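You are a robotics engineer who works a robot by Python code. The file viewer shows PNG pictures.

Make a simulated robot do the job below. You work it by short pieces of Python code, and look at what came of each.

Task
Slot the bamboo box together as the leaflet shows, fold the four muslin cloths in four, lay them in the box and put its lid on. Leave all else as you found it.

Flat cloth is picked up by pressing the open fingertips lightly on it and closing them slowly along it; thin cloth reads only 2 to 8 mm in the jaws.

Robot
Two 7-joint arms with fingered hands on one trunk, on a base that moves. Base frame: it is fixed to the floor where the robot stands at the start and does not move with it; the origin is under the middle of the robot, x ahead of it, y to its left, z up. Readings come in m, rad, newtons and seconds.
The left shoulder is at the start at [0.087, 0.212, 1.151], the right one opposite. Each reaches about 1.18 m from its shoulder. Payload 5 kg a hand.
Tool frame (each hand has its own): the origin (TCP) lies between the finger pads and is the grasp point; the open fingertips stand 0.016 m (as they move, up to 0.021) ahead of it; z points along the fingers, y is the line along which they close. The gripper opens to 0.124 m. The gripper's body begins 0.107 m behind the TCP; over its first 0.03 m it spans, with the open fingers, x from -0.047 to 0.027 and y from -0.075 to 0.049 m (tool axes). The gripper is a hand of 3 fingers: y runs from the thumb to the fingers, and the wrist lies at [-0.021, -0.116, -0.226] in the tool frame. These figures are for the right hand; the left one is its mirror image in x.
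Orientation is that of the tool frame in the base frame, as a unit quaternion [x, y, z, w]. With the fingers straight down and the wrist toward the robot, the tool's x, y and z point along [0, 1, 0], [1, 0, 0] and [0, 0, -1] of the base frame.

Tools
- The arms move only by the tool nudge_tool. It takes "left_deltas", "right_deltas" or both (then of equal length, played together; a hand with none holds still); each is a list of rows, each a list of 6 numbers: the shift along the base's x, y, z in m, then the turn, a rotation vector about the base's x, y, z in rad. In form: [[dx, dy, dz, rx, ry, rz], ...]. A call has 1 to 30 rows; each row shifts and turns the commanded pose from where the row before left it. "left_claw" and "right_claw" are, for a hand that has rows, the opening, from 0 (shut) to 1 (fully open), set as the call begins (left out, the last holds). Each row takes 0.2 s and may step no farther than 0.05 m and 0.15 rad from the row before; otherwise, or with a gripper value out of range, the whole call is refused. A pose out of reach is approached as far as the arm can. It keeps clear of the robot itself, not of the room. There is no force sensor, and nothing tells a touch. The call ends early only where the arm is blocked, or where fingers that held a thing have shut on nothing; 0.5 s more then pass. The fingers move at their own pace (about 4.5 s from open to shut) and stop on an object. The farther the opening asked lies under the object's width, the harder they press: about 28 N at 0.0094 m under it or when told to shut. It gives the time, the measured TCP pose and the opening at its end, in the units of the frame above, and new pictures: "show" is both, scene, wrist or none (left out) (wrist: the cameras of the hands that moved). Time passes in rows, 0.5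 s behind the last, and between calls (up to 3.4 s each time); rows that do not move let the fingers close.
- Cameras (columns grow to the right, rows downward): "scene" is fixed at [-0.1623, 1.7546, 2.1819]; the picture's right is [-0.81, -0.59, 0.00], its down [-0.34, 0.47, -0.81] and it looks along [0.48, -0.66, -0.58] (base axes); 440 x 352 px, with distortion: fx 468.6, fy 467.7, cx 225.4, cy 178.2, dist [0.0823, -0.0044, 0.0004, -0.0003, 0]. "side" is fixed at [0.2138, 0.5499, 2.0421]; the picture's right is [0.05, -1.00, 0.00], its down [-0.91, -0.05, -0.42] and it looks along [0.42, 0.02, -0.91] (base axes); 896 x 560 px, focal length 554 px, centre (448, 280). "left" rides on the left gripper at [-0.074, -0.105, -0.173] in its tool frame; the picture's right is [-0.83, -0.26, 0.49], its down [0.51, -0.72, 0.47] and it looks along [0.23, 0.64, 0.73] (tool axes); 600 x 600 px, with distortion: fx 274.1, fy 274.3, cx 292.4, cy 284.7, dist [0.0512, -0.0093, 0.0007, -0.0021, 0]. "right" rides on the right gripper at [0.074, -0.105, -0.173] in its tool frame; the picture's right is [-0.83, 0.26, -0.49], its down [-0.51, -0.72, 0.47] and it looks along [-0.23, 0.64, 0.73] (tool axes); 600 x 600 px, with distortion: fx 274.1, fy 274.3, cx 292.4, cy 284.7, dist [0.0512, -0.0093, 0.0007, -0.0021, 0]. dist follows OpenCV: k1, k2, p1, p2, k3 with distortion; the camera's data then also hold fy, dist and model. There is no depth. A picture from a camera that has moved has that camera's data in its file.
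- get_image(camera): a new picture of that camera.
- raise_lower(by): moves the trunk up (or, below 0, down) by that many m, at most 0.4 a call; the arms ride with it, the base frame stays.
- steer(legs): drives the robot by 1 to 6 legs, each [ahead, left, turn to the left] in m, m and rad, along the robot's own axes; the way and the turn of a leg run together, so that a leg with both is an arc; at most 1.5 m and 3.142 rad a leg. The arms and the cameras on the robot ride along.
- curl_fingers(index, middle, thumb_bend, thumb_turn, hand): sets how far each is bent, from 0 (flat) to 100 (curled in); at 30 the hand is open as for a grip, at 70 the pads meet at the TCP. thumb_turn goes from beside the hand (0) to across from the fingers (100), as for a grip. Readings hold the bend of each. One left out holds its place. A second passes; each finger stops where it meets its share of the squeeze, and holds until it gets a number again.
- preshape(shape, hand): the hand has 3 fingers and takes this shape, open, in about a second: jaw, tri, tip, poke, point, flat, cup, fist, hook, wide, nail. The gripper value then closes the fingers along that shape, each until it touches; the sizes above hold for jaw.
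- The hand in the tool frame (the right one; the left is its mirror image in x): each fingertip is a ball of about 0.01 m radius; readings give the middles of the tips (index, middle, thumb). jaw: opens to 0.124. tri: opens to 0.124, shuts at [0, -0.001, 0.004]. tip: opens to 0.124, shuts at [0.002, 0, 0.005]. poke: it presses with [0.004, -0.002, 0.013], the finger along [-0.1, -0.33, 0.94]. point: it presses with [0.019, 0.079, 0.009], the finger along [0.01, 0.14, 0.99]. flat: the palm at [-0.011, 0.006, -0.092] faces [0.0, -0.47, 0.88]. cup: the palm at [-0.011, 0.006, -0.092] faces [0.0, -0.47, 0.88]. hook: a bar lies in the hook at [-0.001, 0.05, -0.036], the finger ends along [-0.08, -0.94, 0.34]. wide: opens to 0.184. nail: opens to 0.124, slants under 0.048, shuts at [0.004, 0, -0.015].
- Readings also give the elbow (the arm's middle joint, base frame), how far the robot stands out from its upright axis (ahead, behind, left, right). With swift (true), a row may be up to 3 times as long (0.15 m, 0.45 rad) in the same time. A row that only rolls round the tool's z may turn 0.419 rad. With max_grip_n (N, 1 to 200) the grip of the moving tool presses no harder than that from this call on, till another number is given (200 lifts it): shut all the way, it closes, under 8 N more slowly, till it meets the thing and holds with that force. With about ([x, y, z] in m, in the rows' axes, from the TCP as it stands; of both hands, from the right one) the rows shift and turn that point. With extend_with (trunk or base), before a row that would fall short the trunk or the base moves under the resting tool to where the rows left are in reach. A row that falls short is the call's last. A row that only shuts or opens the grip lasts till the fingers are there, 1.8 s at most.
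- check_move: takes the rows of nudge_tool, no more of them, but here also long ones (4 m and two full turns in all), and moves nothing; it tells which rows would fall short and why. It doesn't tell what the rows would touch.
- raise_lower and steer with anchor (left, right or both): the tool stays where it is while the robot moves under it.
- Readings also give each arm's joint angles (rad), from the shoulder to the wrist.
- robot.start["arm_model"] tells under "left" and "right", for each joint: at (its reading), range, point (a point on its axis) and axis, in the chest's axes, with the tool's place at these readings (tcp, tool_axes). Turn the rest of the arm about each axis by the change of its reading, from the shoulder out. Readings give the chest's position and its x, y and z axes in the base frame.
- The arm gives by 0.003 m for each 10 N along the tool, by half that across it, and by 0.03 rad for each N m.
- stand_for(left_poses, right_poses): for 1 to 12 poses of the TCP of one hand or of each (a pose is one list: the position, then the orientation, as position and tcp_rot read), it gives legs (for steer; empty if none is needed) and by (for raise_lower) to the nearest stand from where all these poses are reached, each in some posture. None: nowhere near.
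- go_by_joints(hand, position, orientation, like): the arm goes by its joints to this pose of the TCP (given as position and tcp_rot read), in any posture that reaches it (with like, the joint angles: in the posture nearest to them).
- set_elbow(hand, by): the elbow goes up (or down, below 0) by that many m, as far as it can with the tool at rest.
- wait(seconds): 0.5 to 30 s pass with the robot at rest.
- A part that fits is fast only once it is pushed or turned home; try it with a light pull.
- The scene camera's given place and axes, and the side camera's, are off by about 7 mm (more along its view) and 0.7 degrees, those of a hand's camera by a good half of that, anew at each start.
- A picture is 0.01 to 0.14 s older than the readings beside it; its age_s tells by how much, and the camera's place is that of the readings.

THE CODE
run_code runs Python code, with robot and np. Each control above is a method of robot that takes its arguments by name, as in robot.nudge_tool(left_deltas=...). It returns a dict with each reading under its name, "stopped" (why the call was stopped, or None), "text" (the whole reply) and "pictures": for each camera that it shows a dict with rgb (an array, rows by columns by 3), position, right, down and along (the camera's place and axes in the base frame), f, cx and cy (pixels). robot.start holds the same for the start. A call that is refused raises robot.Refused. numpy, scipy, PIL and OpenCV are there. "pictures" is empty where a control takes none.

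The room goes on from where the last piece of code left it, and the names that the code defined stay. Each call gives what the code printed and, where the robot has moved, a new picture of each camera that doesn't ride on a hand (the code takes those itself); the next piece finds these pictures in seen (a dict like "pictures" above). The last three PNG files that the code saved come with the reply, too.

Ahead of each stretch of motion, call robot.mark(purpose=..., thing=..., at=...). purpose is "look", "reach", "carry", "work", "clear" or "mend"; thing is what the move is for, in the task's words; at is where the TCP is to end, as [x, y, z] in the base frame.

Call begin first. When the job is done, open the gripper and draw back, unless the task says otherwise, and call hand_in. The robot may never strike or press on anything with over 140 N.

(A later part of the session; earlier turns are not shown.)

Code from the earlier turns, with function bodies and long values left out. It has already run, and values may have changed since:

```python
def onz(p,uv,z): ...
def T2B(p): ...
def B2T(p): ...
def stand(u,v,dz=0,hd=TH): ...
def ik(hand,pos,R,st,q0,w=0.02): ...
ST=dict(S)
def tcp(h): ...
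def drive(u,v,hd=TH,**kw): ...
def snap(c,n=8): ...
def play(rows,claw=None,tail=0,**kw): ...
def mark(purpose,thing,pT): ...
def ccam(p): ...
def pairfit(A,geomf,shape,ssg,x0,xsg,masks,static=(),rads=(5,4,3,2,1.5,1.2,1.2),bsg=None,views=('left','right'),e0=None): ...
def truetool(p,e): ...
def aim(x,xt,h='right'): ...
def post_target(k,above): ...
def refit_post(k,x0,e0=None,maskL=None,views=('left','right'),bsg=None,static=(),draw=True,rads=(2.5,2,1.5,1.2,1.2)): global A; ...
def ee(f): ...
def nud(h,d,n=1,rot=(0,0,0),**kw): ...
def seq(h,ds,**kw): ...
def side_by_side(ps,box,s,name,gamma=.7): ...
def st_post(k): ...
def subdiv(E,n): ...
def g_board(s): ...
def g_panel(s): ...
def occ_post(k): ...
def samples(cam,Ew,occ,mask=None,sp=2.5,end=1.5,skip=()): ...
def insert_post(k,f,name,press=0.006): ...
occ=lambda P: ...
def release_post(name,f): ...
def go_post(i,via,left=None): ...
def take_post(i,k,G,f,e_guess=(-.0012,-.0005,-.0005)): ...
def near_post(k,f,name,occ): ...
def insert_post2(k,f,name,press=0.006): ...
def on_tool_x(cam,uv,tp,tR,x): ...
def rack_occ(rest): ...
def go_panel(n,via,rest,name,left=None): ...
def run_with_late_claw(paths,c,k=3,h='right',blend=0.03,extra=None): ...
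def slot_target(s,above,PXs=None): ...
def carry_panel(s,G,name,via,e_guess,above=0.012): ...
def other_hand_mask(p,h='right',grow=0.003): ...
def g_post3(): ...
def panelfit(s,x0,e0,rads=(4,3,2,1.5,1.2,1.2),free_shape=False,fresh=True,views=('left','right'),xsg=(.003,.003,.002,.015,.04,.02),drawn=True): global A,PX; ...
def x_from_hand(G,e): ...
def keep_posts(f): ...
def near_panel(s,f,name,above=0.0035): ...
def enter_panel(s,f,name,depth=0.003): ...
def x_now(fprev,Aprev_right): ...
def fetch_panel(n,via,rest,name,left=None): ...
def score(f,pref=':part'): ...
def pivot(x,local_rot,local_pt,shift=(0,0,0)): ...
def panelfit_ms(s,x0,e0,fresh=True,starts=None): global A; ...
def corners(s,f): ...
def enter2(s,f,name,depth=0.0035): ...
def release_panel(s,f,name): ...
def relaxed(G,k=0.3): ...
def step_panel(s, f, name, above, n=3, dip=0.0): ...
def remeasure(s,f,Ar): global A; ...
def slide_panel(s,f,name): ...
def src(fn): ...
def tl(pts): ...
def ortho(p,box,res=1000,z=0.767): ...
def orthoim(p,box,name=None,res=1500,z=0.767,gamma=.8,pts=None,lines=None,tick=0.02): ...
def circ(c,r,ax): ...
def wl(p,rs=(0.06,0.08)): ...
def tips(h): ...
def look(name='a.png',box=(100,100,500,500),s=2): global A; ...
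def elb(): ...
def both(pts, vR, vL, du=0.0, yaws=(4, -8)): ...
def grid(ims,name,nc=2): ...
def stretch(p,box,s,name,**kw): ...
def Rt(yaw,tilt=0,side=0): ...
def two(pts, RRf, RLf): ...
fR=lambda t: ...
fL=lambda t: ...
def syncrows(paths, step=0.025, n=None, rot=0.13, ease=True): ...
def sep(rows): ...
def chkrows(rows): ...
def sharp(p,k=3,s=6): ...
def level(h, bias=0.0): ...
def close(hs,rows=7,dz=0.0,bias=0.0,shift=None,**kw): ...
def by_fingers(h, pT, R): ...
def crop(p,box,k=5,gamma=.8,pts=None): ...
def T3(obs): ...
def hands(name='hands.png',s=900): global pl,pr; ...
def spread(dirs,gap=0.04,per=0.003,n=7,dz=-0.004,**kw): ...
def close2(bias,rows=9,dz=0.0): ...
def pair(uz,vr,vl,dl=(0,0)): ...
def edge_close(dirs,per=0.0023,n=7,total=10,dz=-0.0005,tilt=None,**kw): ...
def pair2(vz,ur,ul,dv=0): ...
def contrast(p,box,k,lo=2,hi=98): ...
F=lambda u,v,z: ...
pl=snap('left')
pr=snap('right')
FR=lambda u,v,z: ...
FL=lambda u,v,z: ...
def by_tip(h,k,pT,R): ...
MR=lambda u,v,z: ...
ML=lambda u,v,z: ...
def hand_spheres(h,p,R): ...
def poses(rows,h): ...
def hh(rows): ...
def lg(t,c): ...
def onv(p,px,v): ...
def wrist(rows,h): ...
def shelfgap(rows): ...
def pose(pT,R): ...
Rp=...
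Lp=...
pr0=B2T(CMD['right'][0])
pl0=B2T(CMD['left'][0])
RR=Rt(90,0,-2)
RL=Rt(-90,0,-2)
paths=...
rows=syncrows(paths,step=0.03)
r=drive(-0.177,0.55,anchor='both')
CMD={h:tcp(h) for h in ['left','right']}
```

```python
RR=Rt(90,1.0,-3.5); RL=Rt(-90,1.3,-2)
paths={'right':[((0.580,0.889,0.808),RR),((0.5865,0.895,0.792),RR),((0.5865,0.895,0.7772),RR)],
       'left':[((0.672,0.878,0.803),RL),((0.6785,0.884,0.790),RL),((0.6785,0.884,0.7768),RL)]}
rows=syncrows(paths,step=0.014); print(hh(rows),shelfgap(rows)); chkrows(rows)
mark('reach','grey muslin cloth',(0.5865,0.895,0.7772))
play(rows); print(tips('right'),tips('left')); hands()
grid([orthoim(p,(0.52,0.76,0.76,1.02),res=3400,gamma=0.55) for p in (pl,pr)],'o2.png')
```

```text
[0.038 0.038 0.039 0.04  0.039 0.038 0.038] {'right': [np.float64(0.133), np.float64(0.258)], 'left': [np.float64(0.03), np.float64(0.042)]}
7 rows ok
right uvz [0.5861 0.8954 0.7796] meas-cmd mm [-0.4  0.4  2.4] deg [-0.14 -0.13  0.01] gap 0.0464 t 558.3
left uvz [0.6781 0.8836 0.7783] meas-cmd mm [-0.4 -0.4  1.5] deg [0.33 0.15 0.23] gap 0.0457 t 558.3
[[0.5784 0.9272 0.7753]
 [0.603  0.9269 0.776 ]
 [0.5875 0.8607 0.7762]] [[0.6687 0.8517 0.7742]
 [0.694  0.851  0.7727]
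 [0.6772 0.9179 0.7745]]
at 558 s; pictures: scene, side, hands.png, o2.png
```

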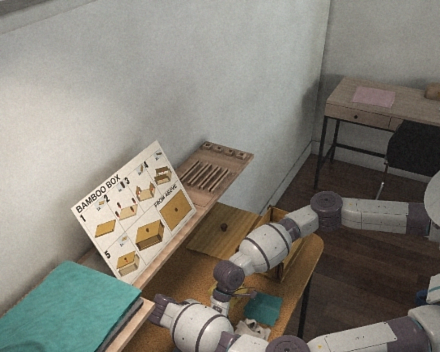

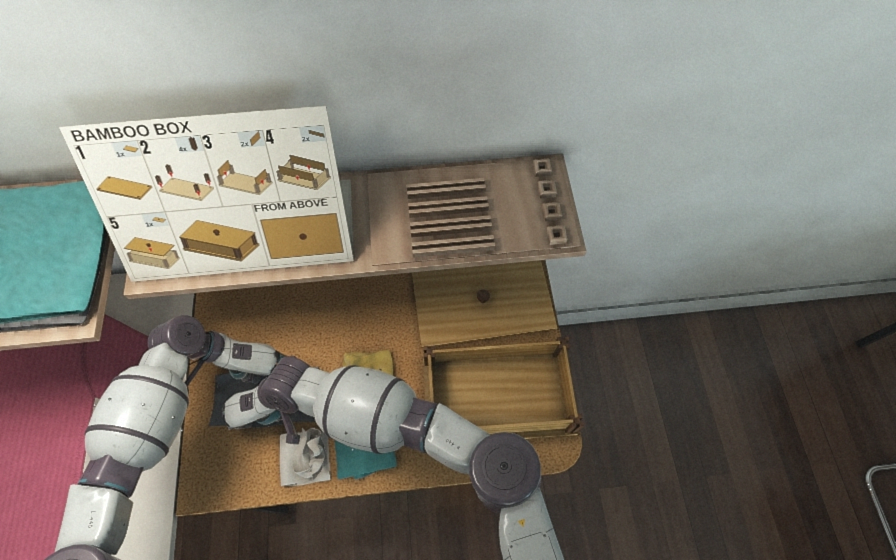

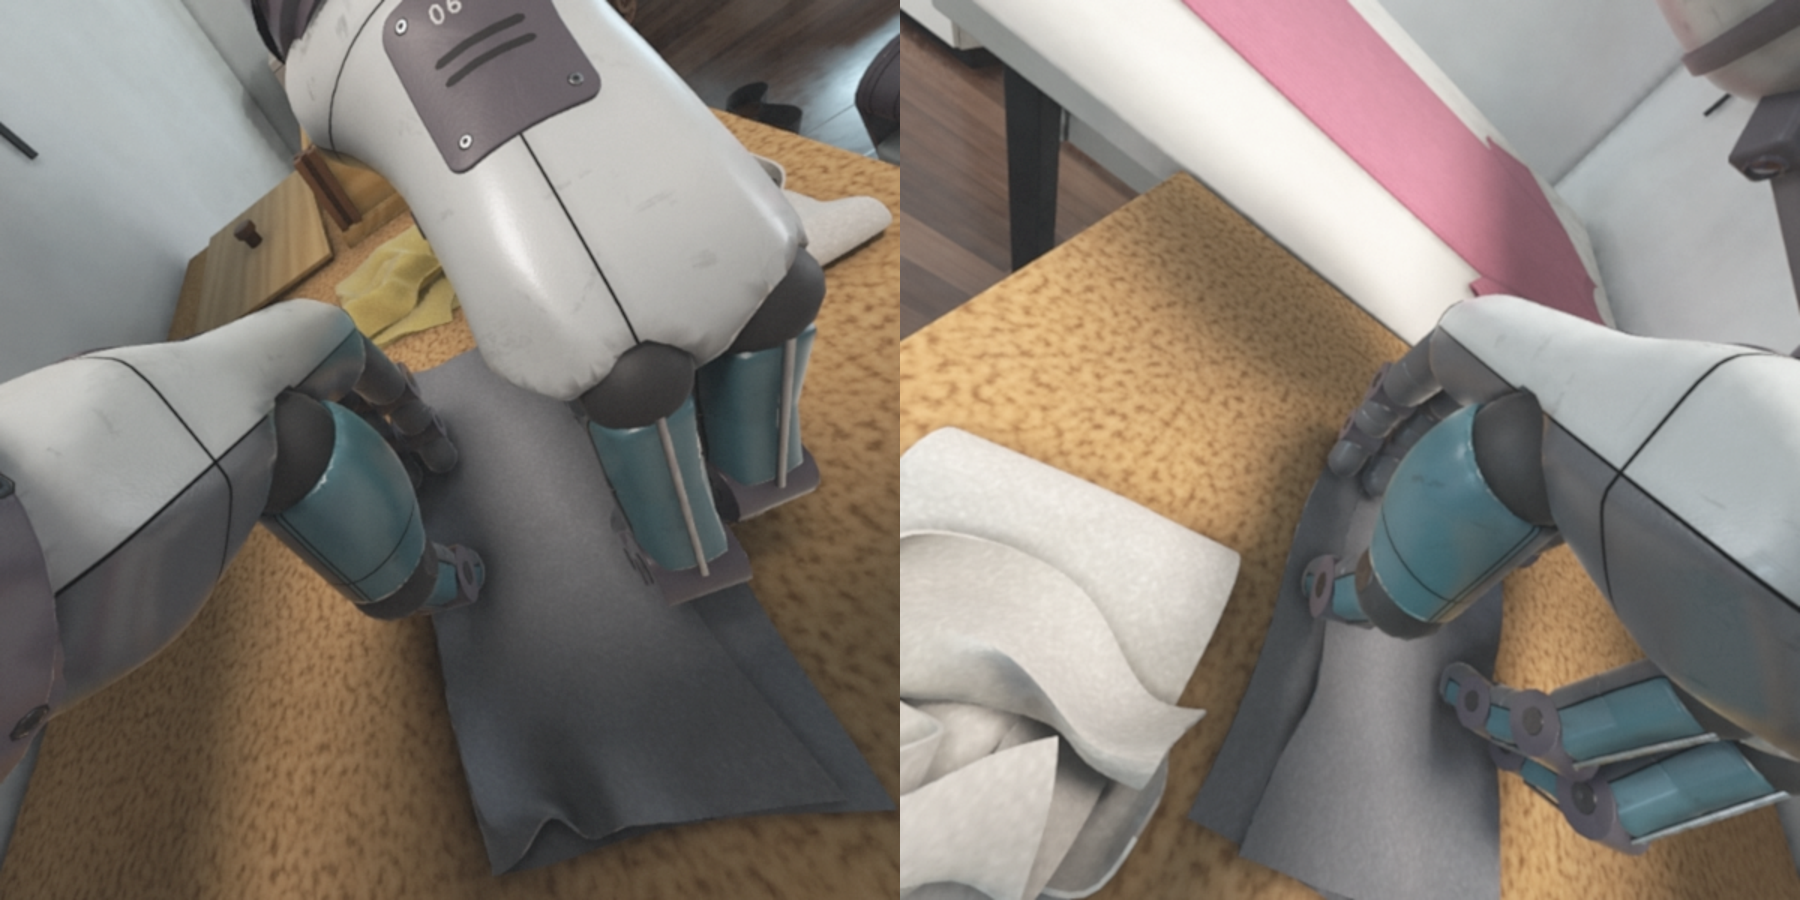

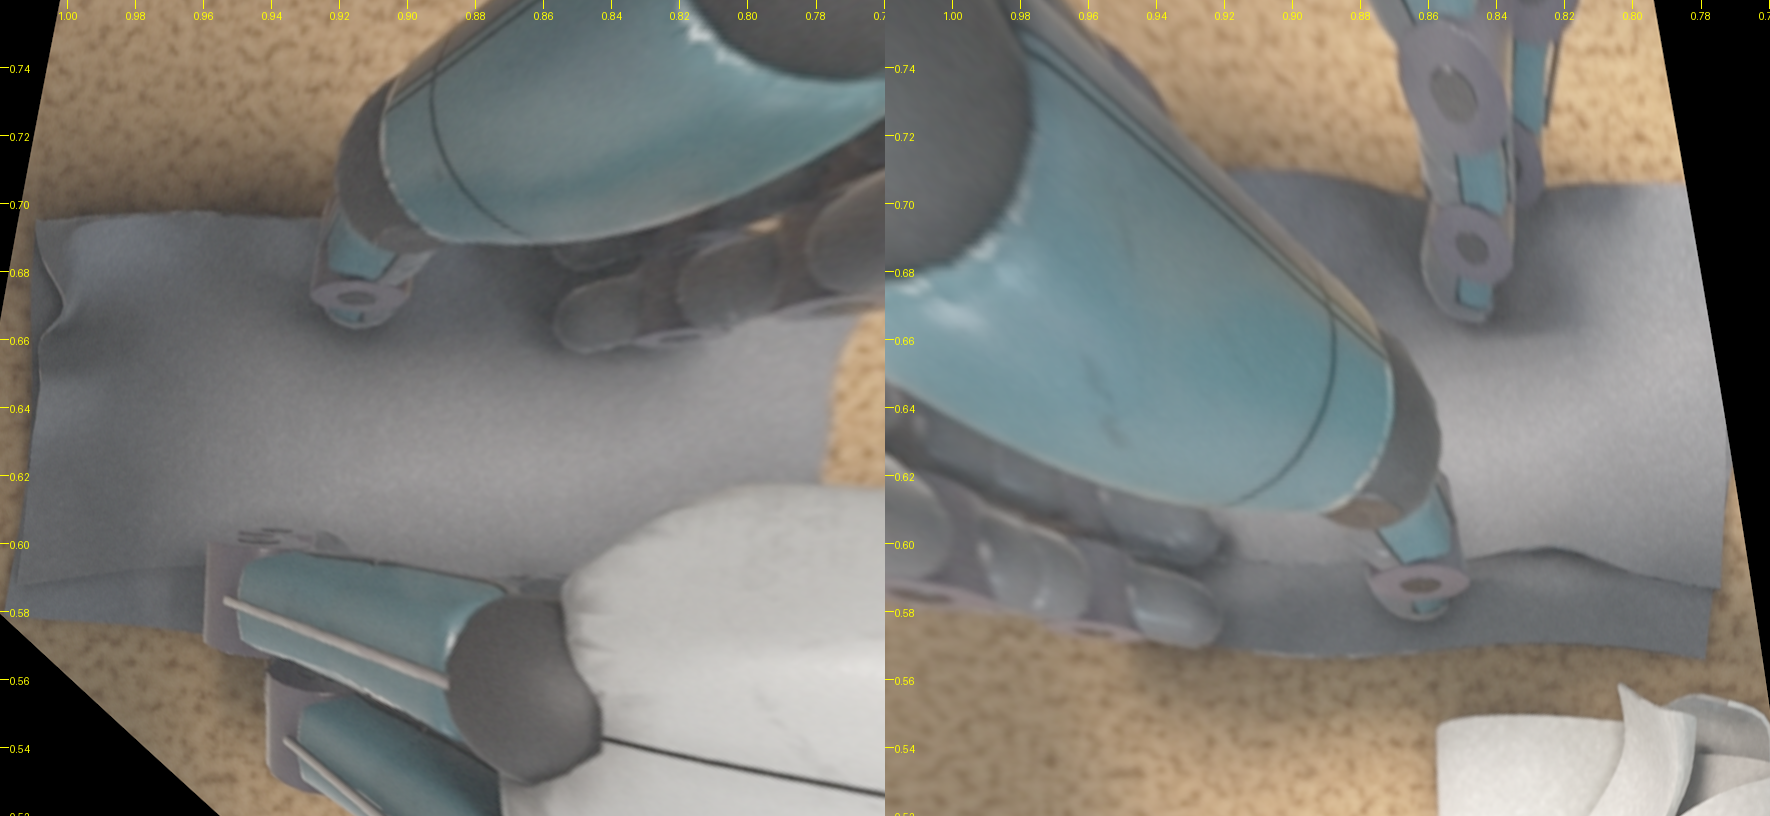

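```python
mark('work','grey muslin cloth',(0.58,0.88,0.83))
out={h:np.zeros((10,6)) for h in CMD}; out['left'][0,2]=-0.0007; out['right'][0,2]=-0.0002
play(out,claw={'left':0,'right':0}); print(tips('right'),tips('left'),ST['left_bend'],ST['right_bend'])
paths={'right':[((0.586,0.894,0.795),RR),((0.579,0.884,0.832),RR)],'left':[((0.677,0.884,0.795),RL),((0.669,0.877,0.832),RL)]}
rows=syncrows(paths,step=0.015); print(hh(rows).min(),shelfgap(rows))
play(rows); hands()
grid([crop(pl,(230,200,530,500),k=3,gamma=0.55),crop(pr,(130,220,430,520),k=3,gamma=0.55)],'c.png')
```

```text
left uvz [0.6782 0.8831 0.7787] meas-cmd mm [-0.3 -0.9  2.6] deg [0.09 0.06 0.23] gap 0.0 t 562.7
right uvz [0.5856 0.895  0.7787] meas-cmd mm [-0.9 -0.   1.7] deg [0.1  0.08 0.02] gap 0.0 t 562.7
[[0.579  0.8935 0.7754]
 [0.6008 0.8918 0.7769]
 [0.5872 0.8766 0.7759]] [[0.6682 0.877  0.7735]
 [0.693  0.8753 0.7745]
 [0.6768 0.8945 0.7741]] [69.0, 71.0, 69.0, 100.0] [72.0, 73.0, 63.0, 100.0]
0.036 {'right': [np.float64(0.131), np.float64(0.258)], 'left': [np.float64(0.022), np.float64(0.026)]}
right uvz [0.5787 0.8841 0.8319] meas-cmd mm [-0.3  0.1 -0.1] deg [0.22 0.07 0.02] gap 0.0 t 564.4
left uvz [0.6688 0.877  0.832 ] meas-cmd mm [-0.2  0.   0. ] deg [0.2  0.05 0.23] gap 0.0 t 564.4
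at 564 s; pictures: scene, side, hands.png, c.png
```

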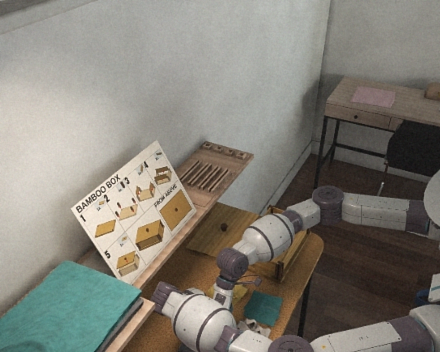

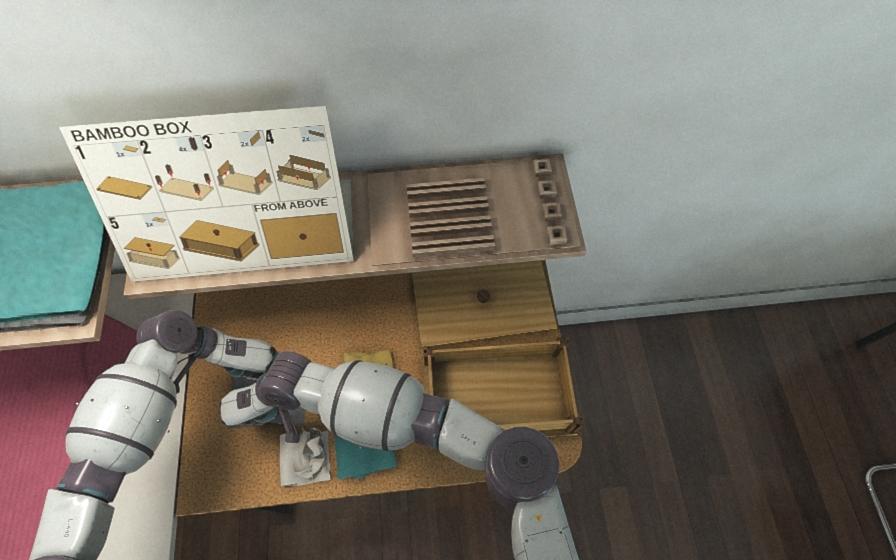

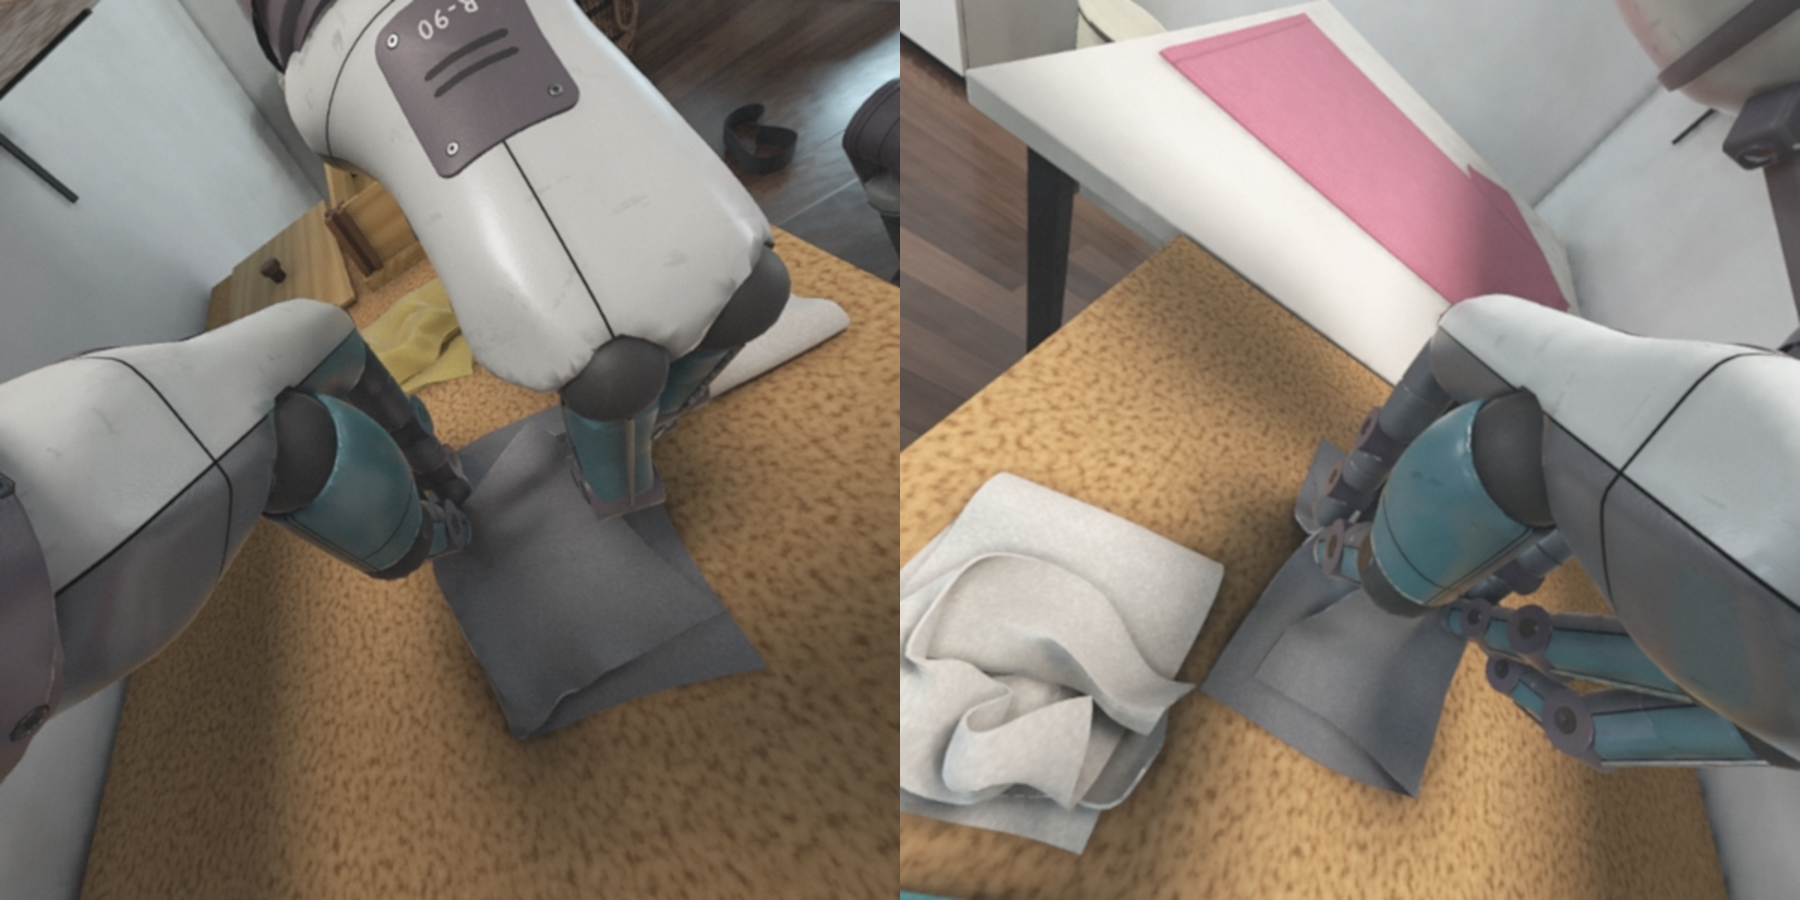

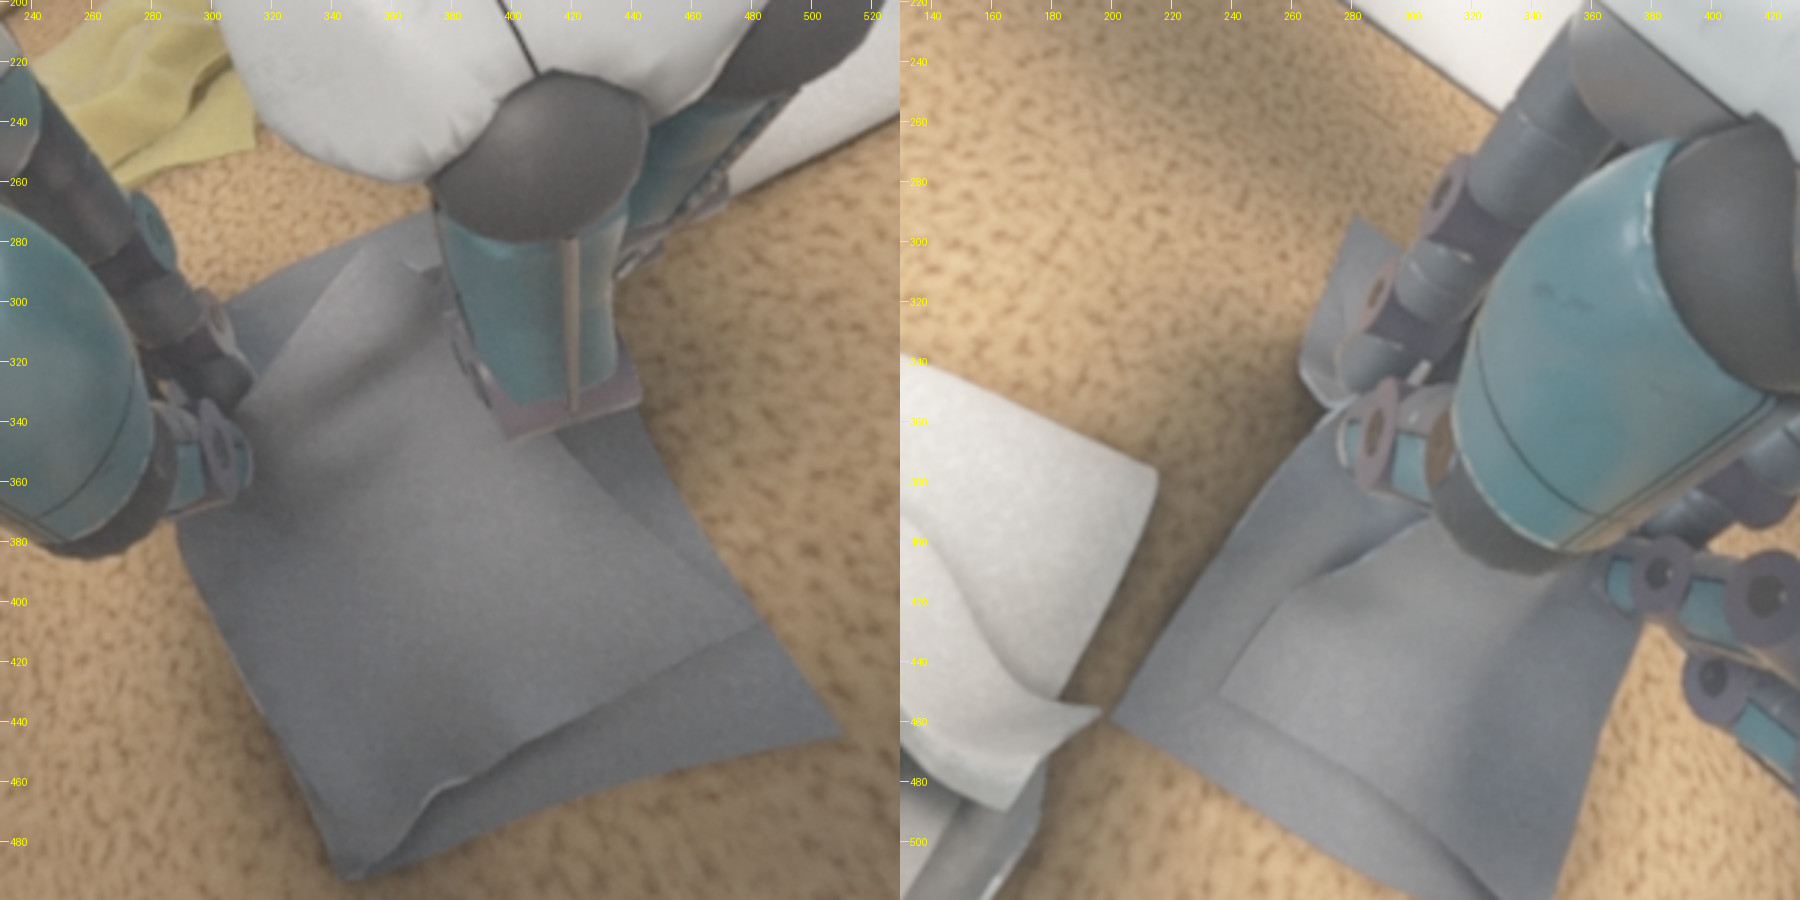

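```python
RR=Rt(90,0,-2); RL=Rt(-90,0,-1)
paths={'right':[((0.568,0.868,0.885),RR),((0.556,0.82,0.945),RR),((0.545,0.72,0.982),RR),((0.540,0.60,0.987),RR)],
       'left':[((0.657,0.864,0.885),RL),((0.645,0.818,0.945),RL),((0.634,0.719,0.982),RL),((0.629,0.60,0.987),RL)]}
rows=syncrows(paths,step=0.03); print(hh(rows).min(),shelfgap(rows)); assert chkrows(rows)
mark('carry','grey muslin cloth',(0.540,0.60,0.987))
play(rows,tail=1); elb(); ps=snap('side'); pc=snap('scene',16); hands()
grid([crop(pl,(280,230,530,480),k=3,gamma=0.55),crop(pr,(130,250,380,500),k=3,gamma=0.55)],'c.png')
```

```text
0.03 {'right': [np.float64(0.134), np.float64(0.263)], 'left': [np.float64(0.024), np.float64(0.022)]}
14 rows ok
right uvz [0.5398 0.5997 0.9866] meas-cmd mm [-0.2 -0.3 -0.4] deg [-0.15  0.06 -0.14] gap 0.0 t 568.0
left uvz [0.6289 0.5996 0.987 ] meas-cmd mm [-0.1 -0.4  0. ] deg [-0.14  0.16 -0.02] gap 0.0 t 568.0
elbows [0.3189 1.0049 1.212 ] [0.3292 0.1058 1.1642]
at 569 s; pictures: scene, side, hands.png, c.png
```

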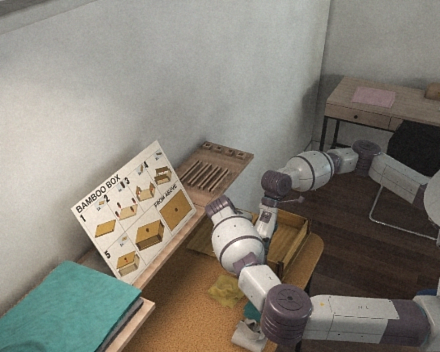

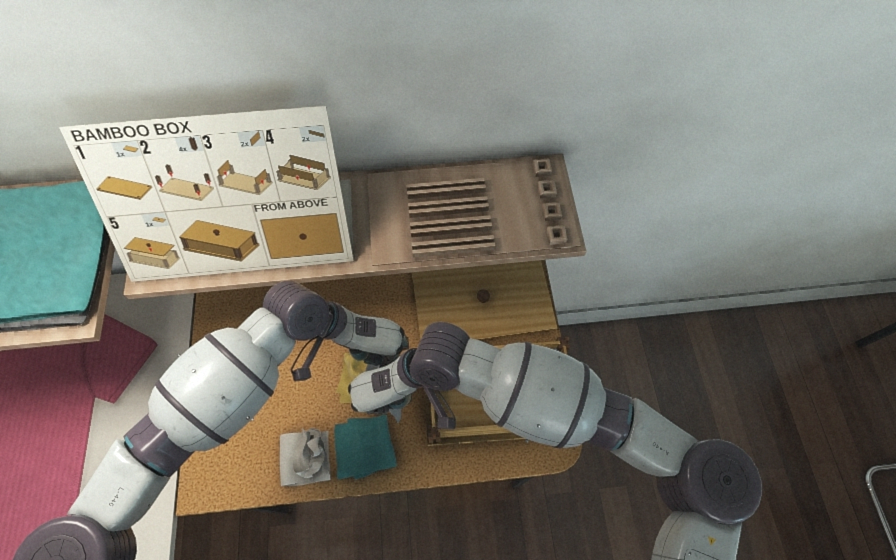

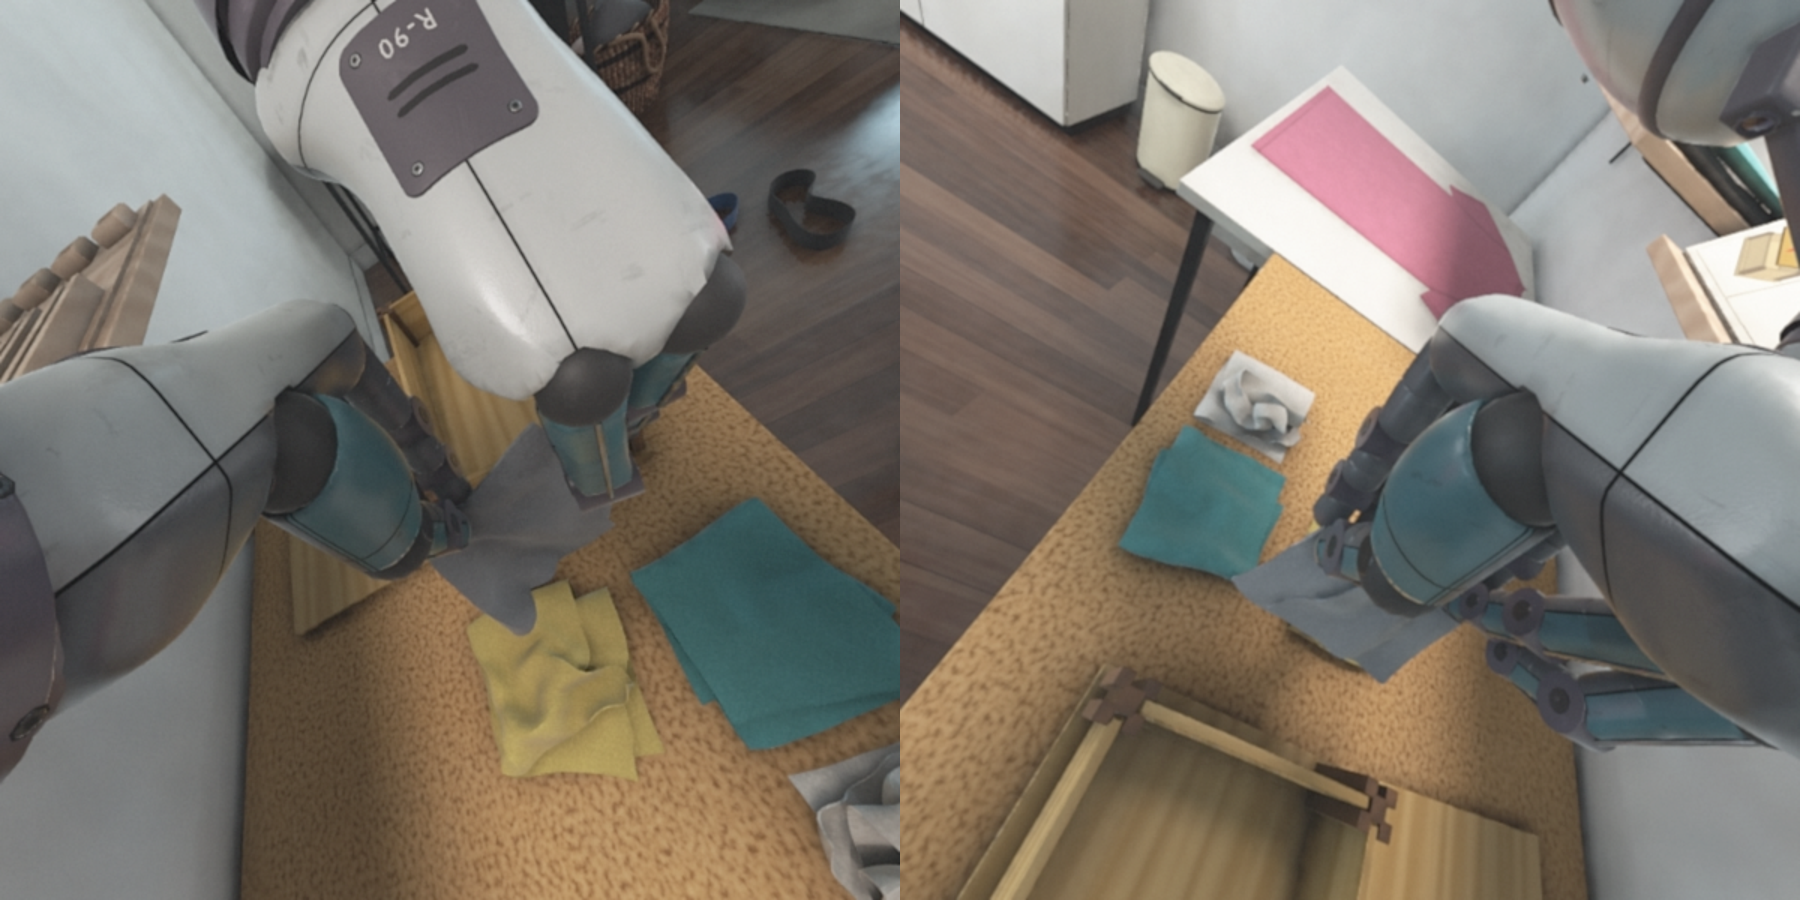

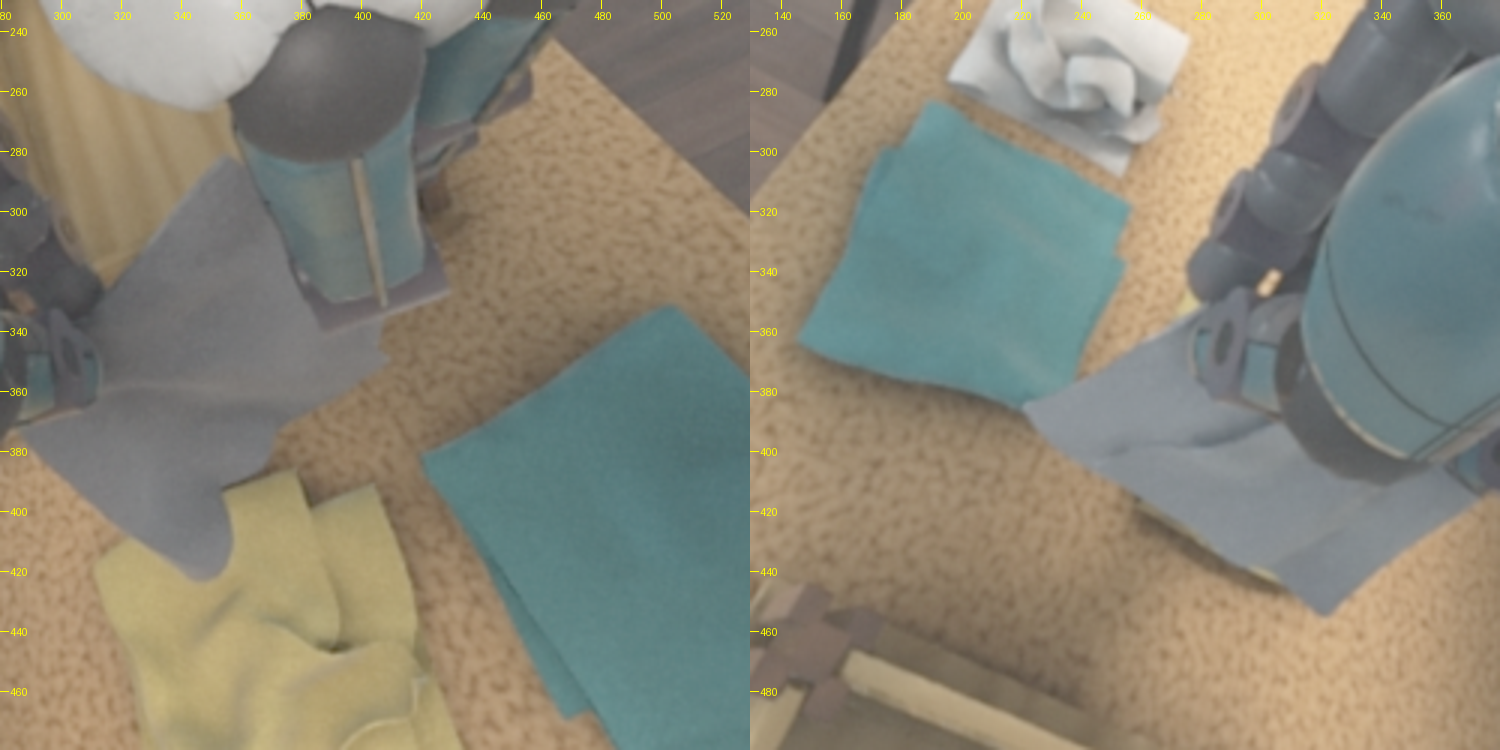

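```python
posts=[(0.5033,0.508,0.853),(0.679,0.502,0.853),(0.493,0.2035,0.853),(0.6685,0.197,0.853)]
a=crop(pr,(80,420,380,600),k=5,pts=posts[:2]); a.save('c.png')
def ondist(p,px,P,d):
    a=B2T(onz(ccam(p),np.array([px],float),1.1)[0]); b=B2T(onz(ccam(p),np.array([px],float),0.75)[0]); t=np.linspace(0,1,700); X=a+(b-a)*t[:,None]
    D=np.linalg.norm(X-P,axis=1); i=np.argmin(D); j=i+np.argmin(abs(D[i:]-d)); return X[j].round(3)
PR=np.array((0.54,0.5997,0.982)); PL=np.array((0.629,0.5996,0.982))
print('right leaf near',ondist(pr,(221,385),PR,0.105),'right leaf F',ondist(pr,(320,453),PL,0.11))
print('left leaf near',ondist(pl,(408,349),PR,0.105),'left leaf F',ondist(pl,(347,421),PL,0.11))
print(T3([(pr,(221,385)),(ps,(398,421))]))
crop(ps,(340,350,450,450),k=8).save('d.png')
```

```text
right leaf near [0.522 0.581 0.88 ] right leaf F [0.648 0.564 0.88 ]
left leaf near [0.551 0.607 0.878] left leaf F [0.634 0.644 0.881]
(array([0.5231, 0.5791, 0.885 ]), [array([1.6, 0.9]), array([-0. ,  0.9])])
at 569 s; pictures: c.png, d.png
```

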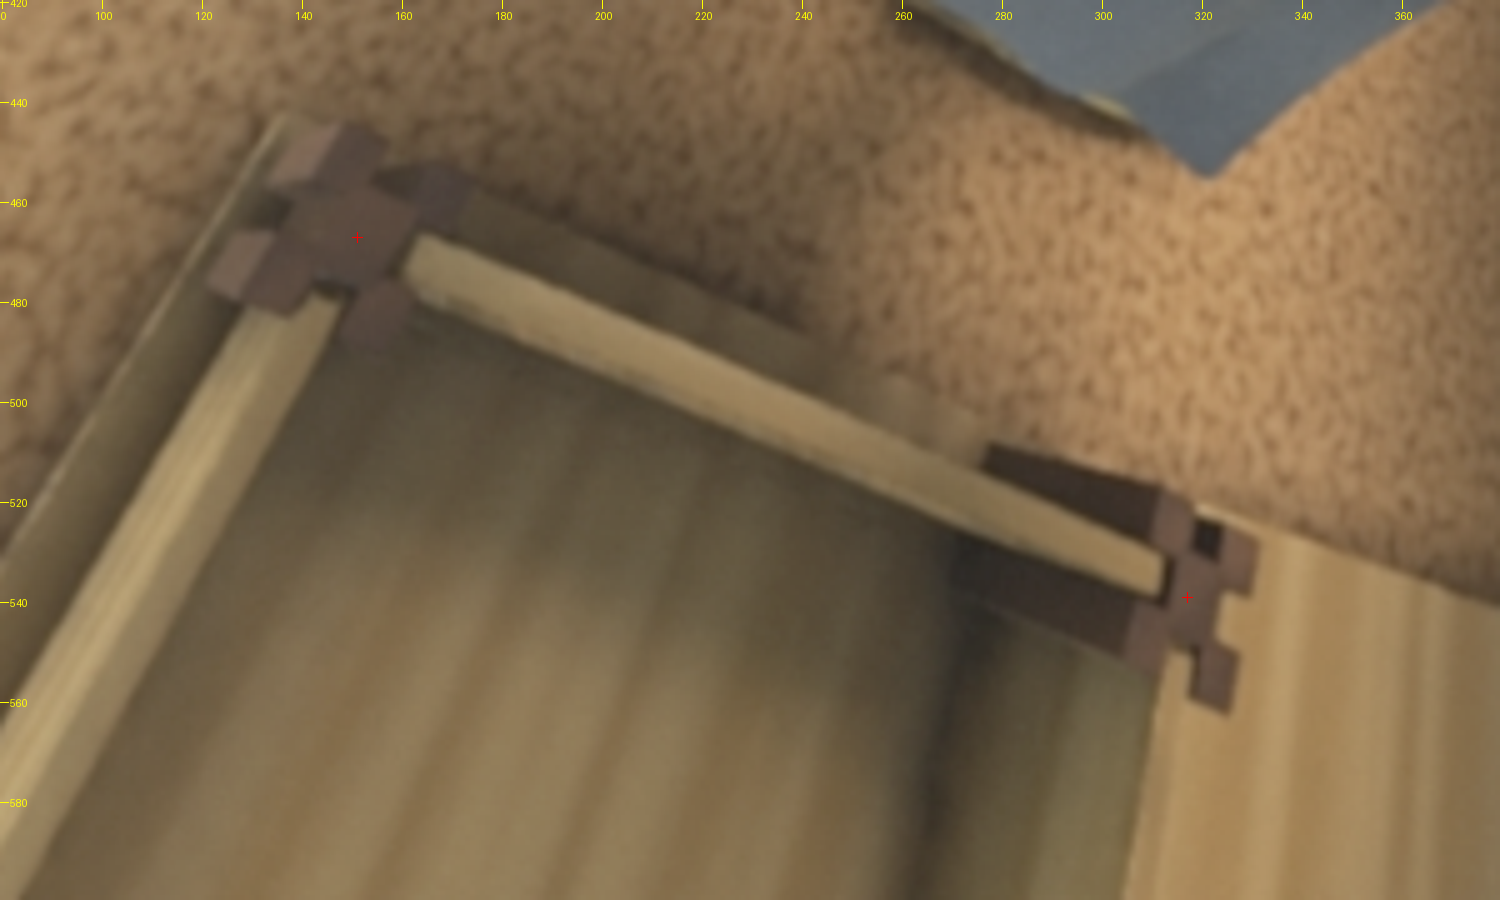

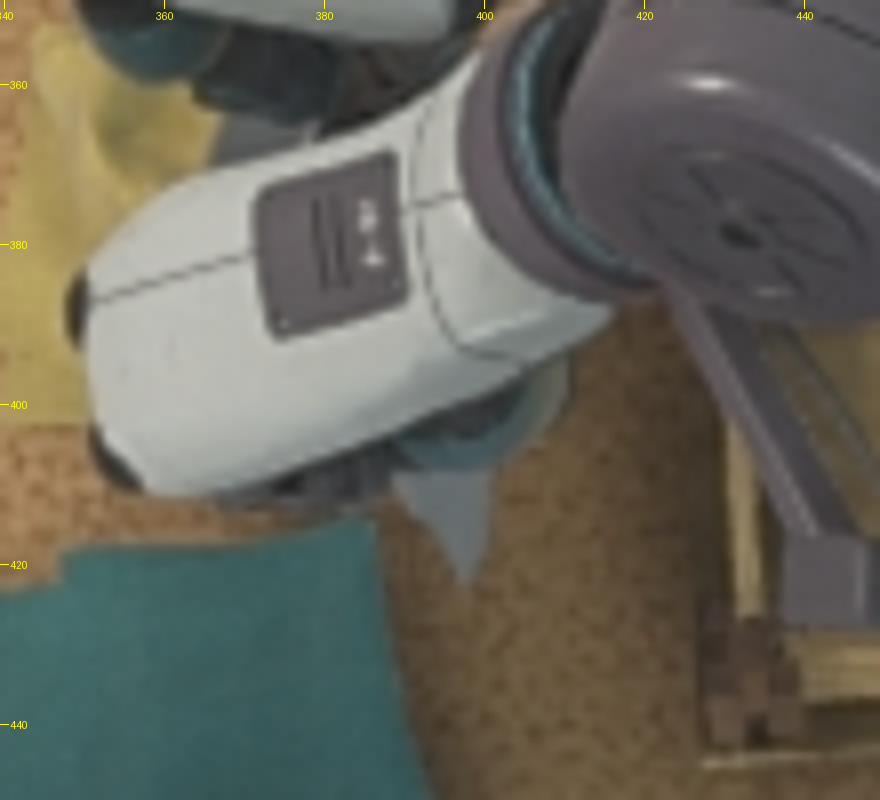

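```python
def boxu(v): return 0.586+0.034*(v-0.3527)
def inbox(pts,half=0.0445,du=-0.003):
    return {'right':[((boxu(v)+du-half,v,z),RR) for v,z in pts],'left':[((boxu(v)+du+half,v,z),RL) for v,z in pts]}
RR=Rt(88,0,-1); RL=Rt(-92,0,0)
paths=inbox([(0.42,0.985),(0.24,0.985),(0.165,0.975),(0.142,0.945),(0.150,0.915)])
rows=syncrows(paths,step=0.035); print(hh(rows).min(),shelfgap(rows)); chkrows(rows)
```

```text
0.026 {'right': [np.float64(0.165), np.float64(0.552)], 'left': [np.float64(0.064), np.float64(0.308)]}
16 rows ok
at 569 s; pictures: scene, side
```

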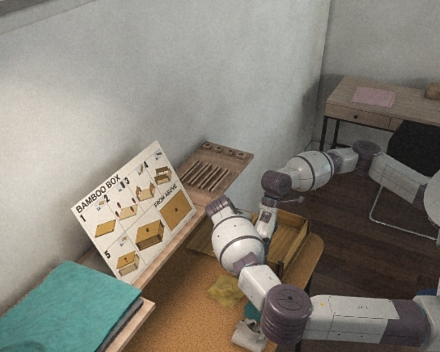

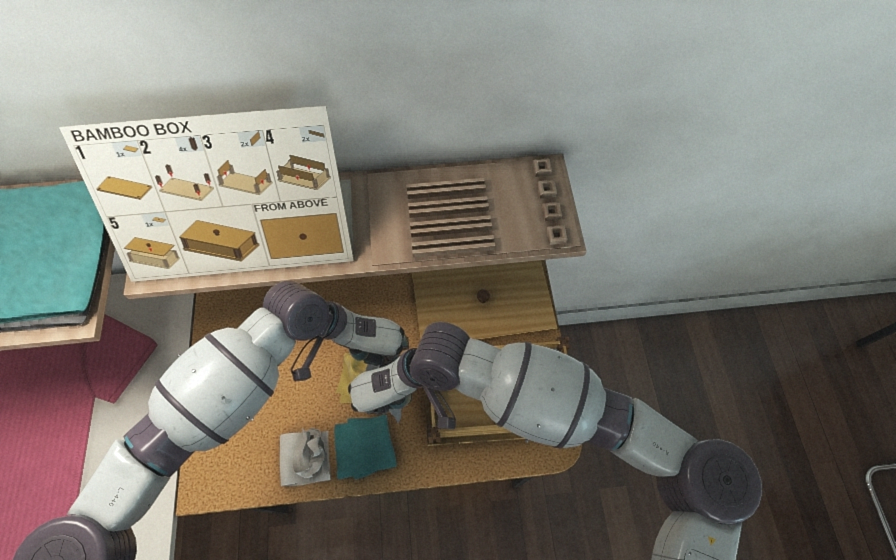

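```python
p1=inbox([(0.42,0.985),(0.24,0.985),(0.168,0.977),(0.143,0.948),(0.152,0.916)],half=0.043)
mark('carry','grey muslin cloth',(0.542,0.325,0.797))
rows=syncrows(p1,step=0.035); play(rows); elb()
RR=Rt(88,0,0.5); RL=Rt(-92,0,0.5)
p2=inbox([(0.192,0.897),(0.236,0.882),(0.276,0.858),(0.306,0.826),(0.323,0.803)],half=0.0405)
rows=syncrows(p2,step=0.016); print(hh(rows).min(),shelfgap(rows)); assert chkrows(rows)
play(rows); elb(); ps=snap('side'); hands()
```

```text
right uvz [0.5333 0.1524 0.9164] meas-cmd mm [0.1 0.4 0.4] deg [0.06 0.08 0.14] gap 0.0 t 572.8
left uvz [0.6196 0.1517 0.9159] meas-cmd mm [ 0.4 -0.3 -0.1] deg [0.01 0.11 0.14] gap 0.0 t 572.8
elbows [0.3665 0.6114 1.1579] [ 0.123  -0.092   1.1289]
0.014 {'right': [np.float64(0.16), np.float64(0.815)], 'left': [np.float64(0.075), np.float64(0.577)]}
14 rows ok
right uvz [0.5414 0.3228 0.8035] meas-cmd mm [-0.1 -0.2  0.5] deg [ 0.03 -0.04  0.02] gap 0.0 t 576.2
left uvz [0.6227 0.3231 0.8037] meas-cmd mm [0.2 0.1 0.7] deg [-0.13  0.17  0.02] gap 0.0 t 576.2
elbows [0.3854 0.7895 1.093 ] [ 0.1963 -0.0399  1.0829]
at 576 s; pictures: scene, side, hands.png
```

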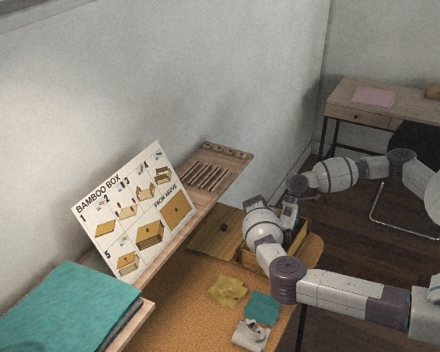

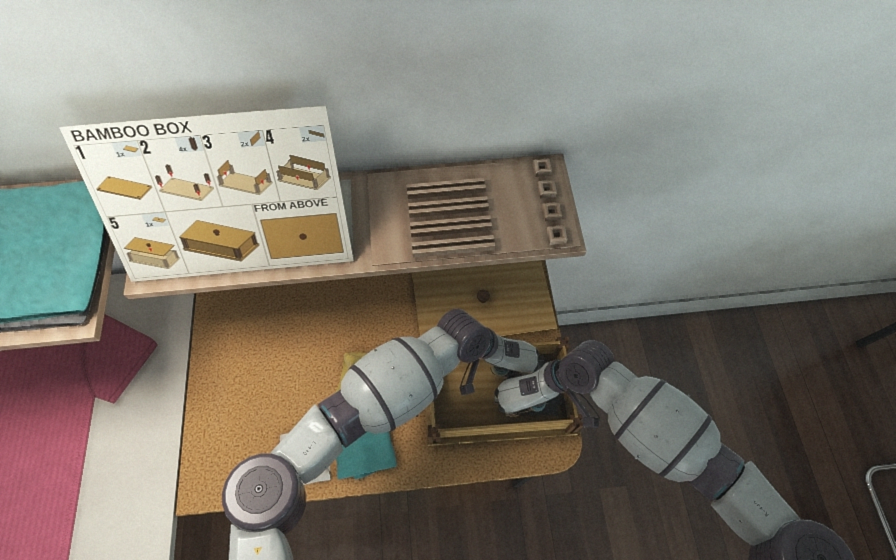

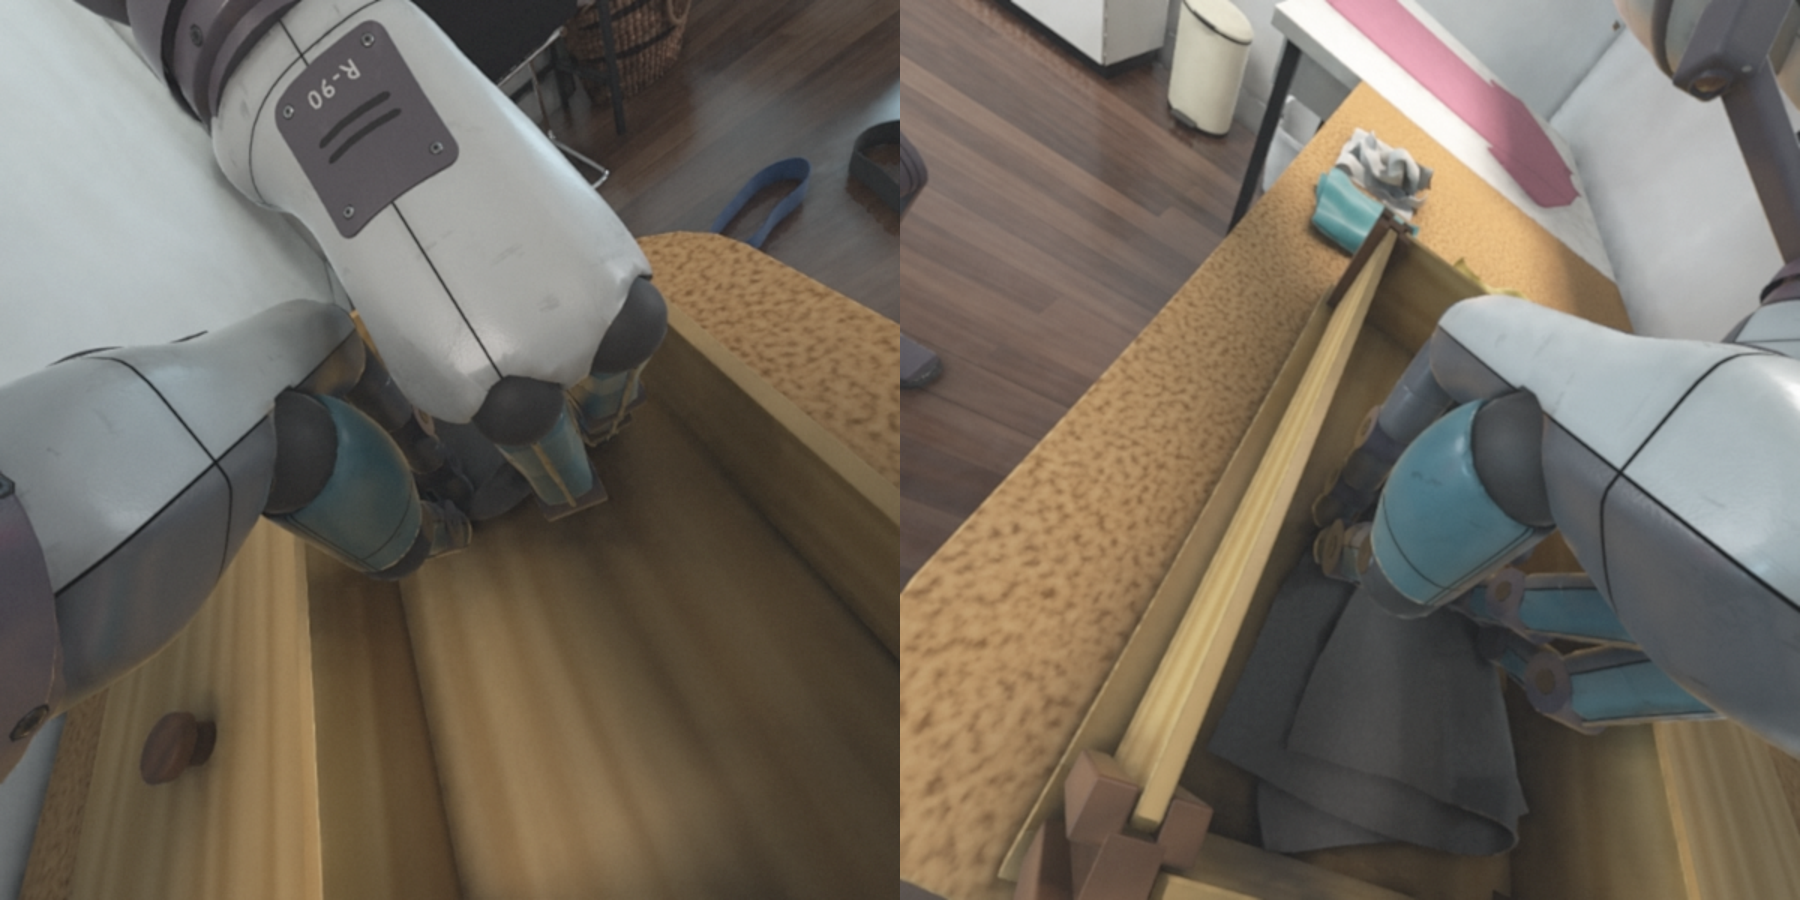

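```python
grid([orthoim(p,(0.48,0.70,0.18,0.42),res=3600,z=0.782,gamma=0.45) for p in (pl,pr)],'o2.png')
crop(pr,(180,330,450,600),k=4,gamma=0.45).save('c.png')
```

```text
at 576 s; pictures: o2.png, c.png
```

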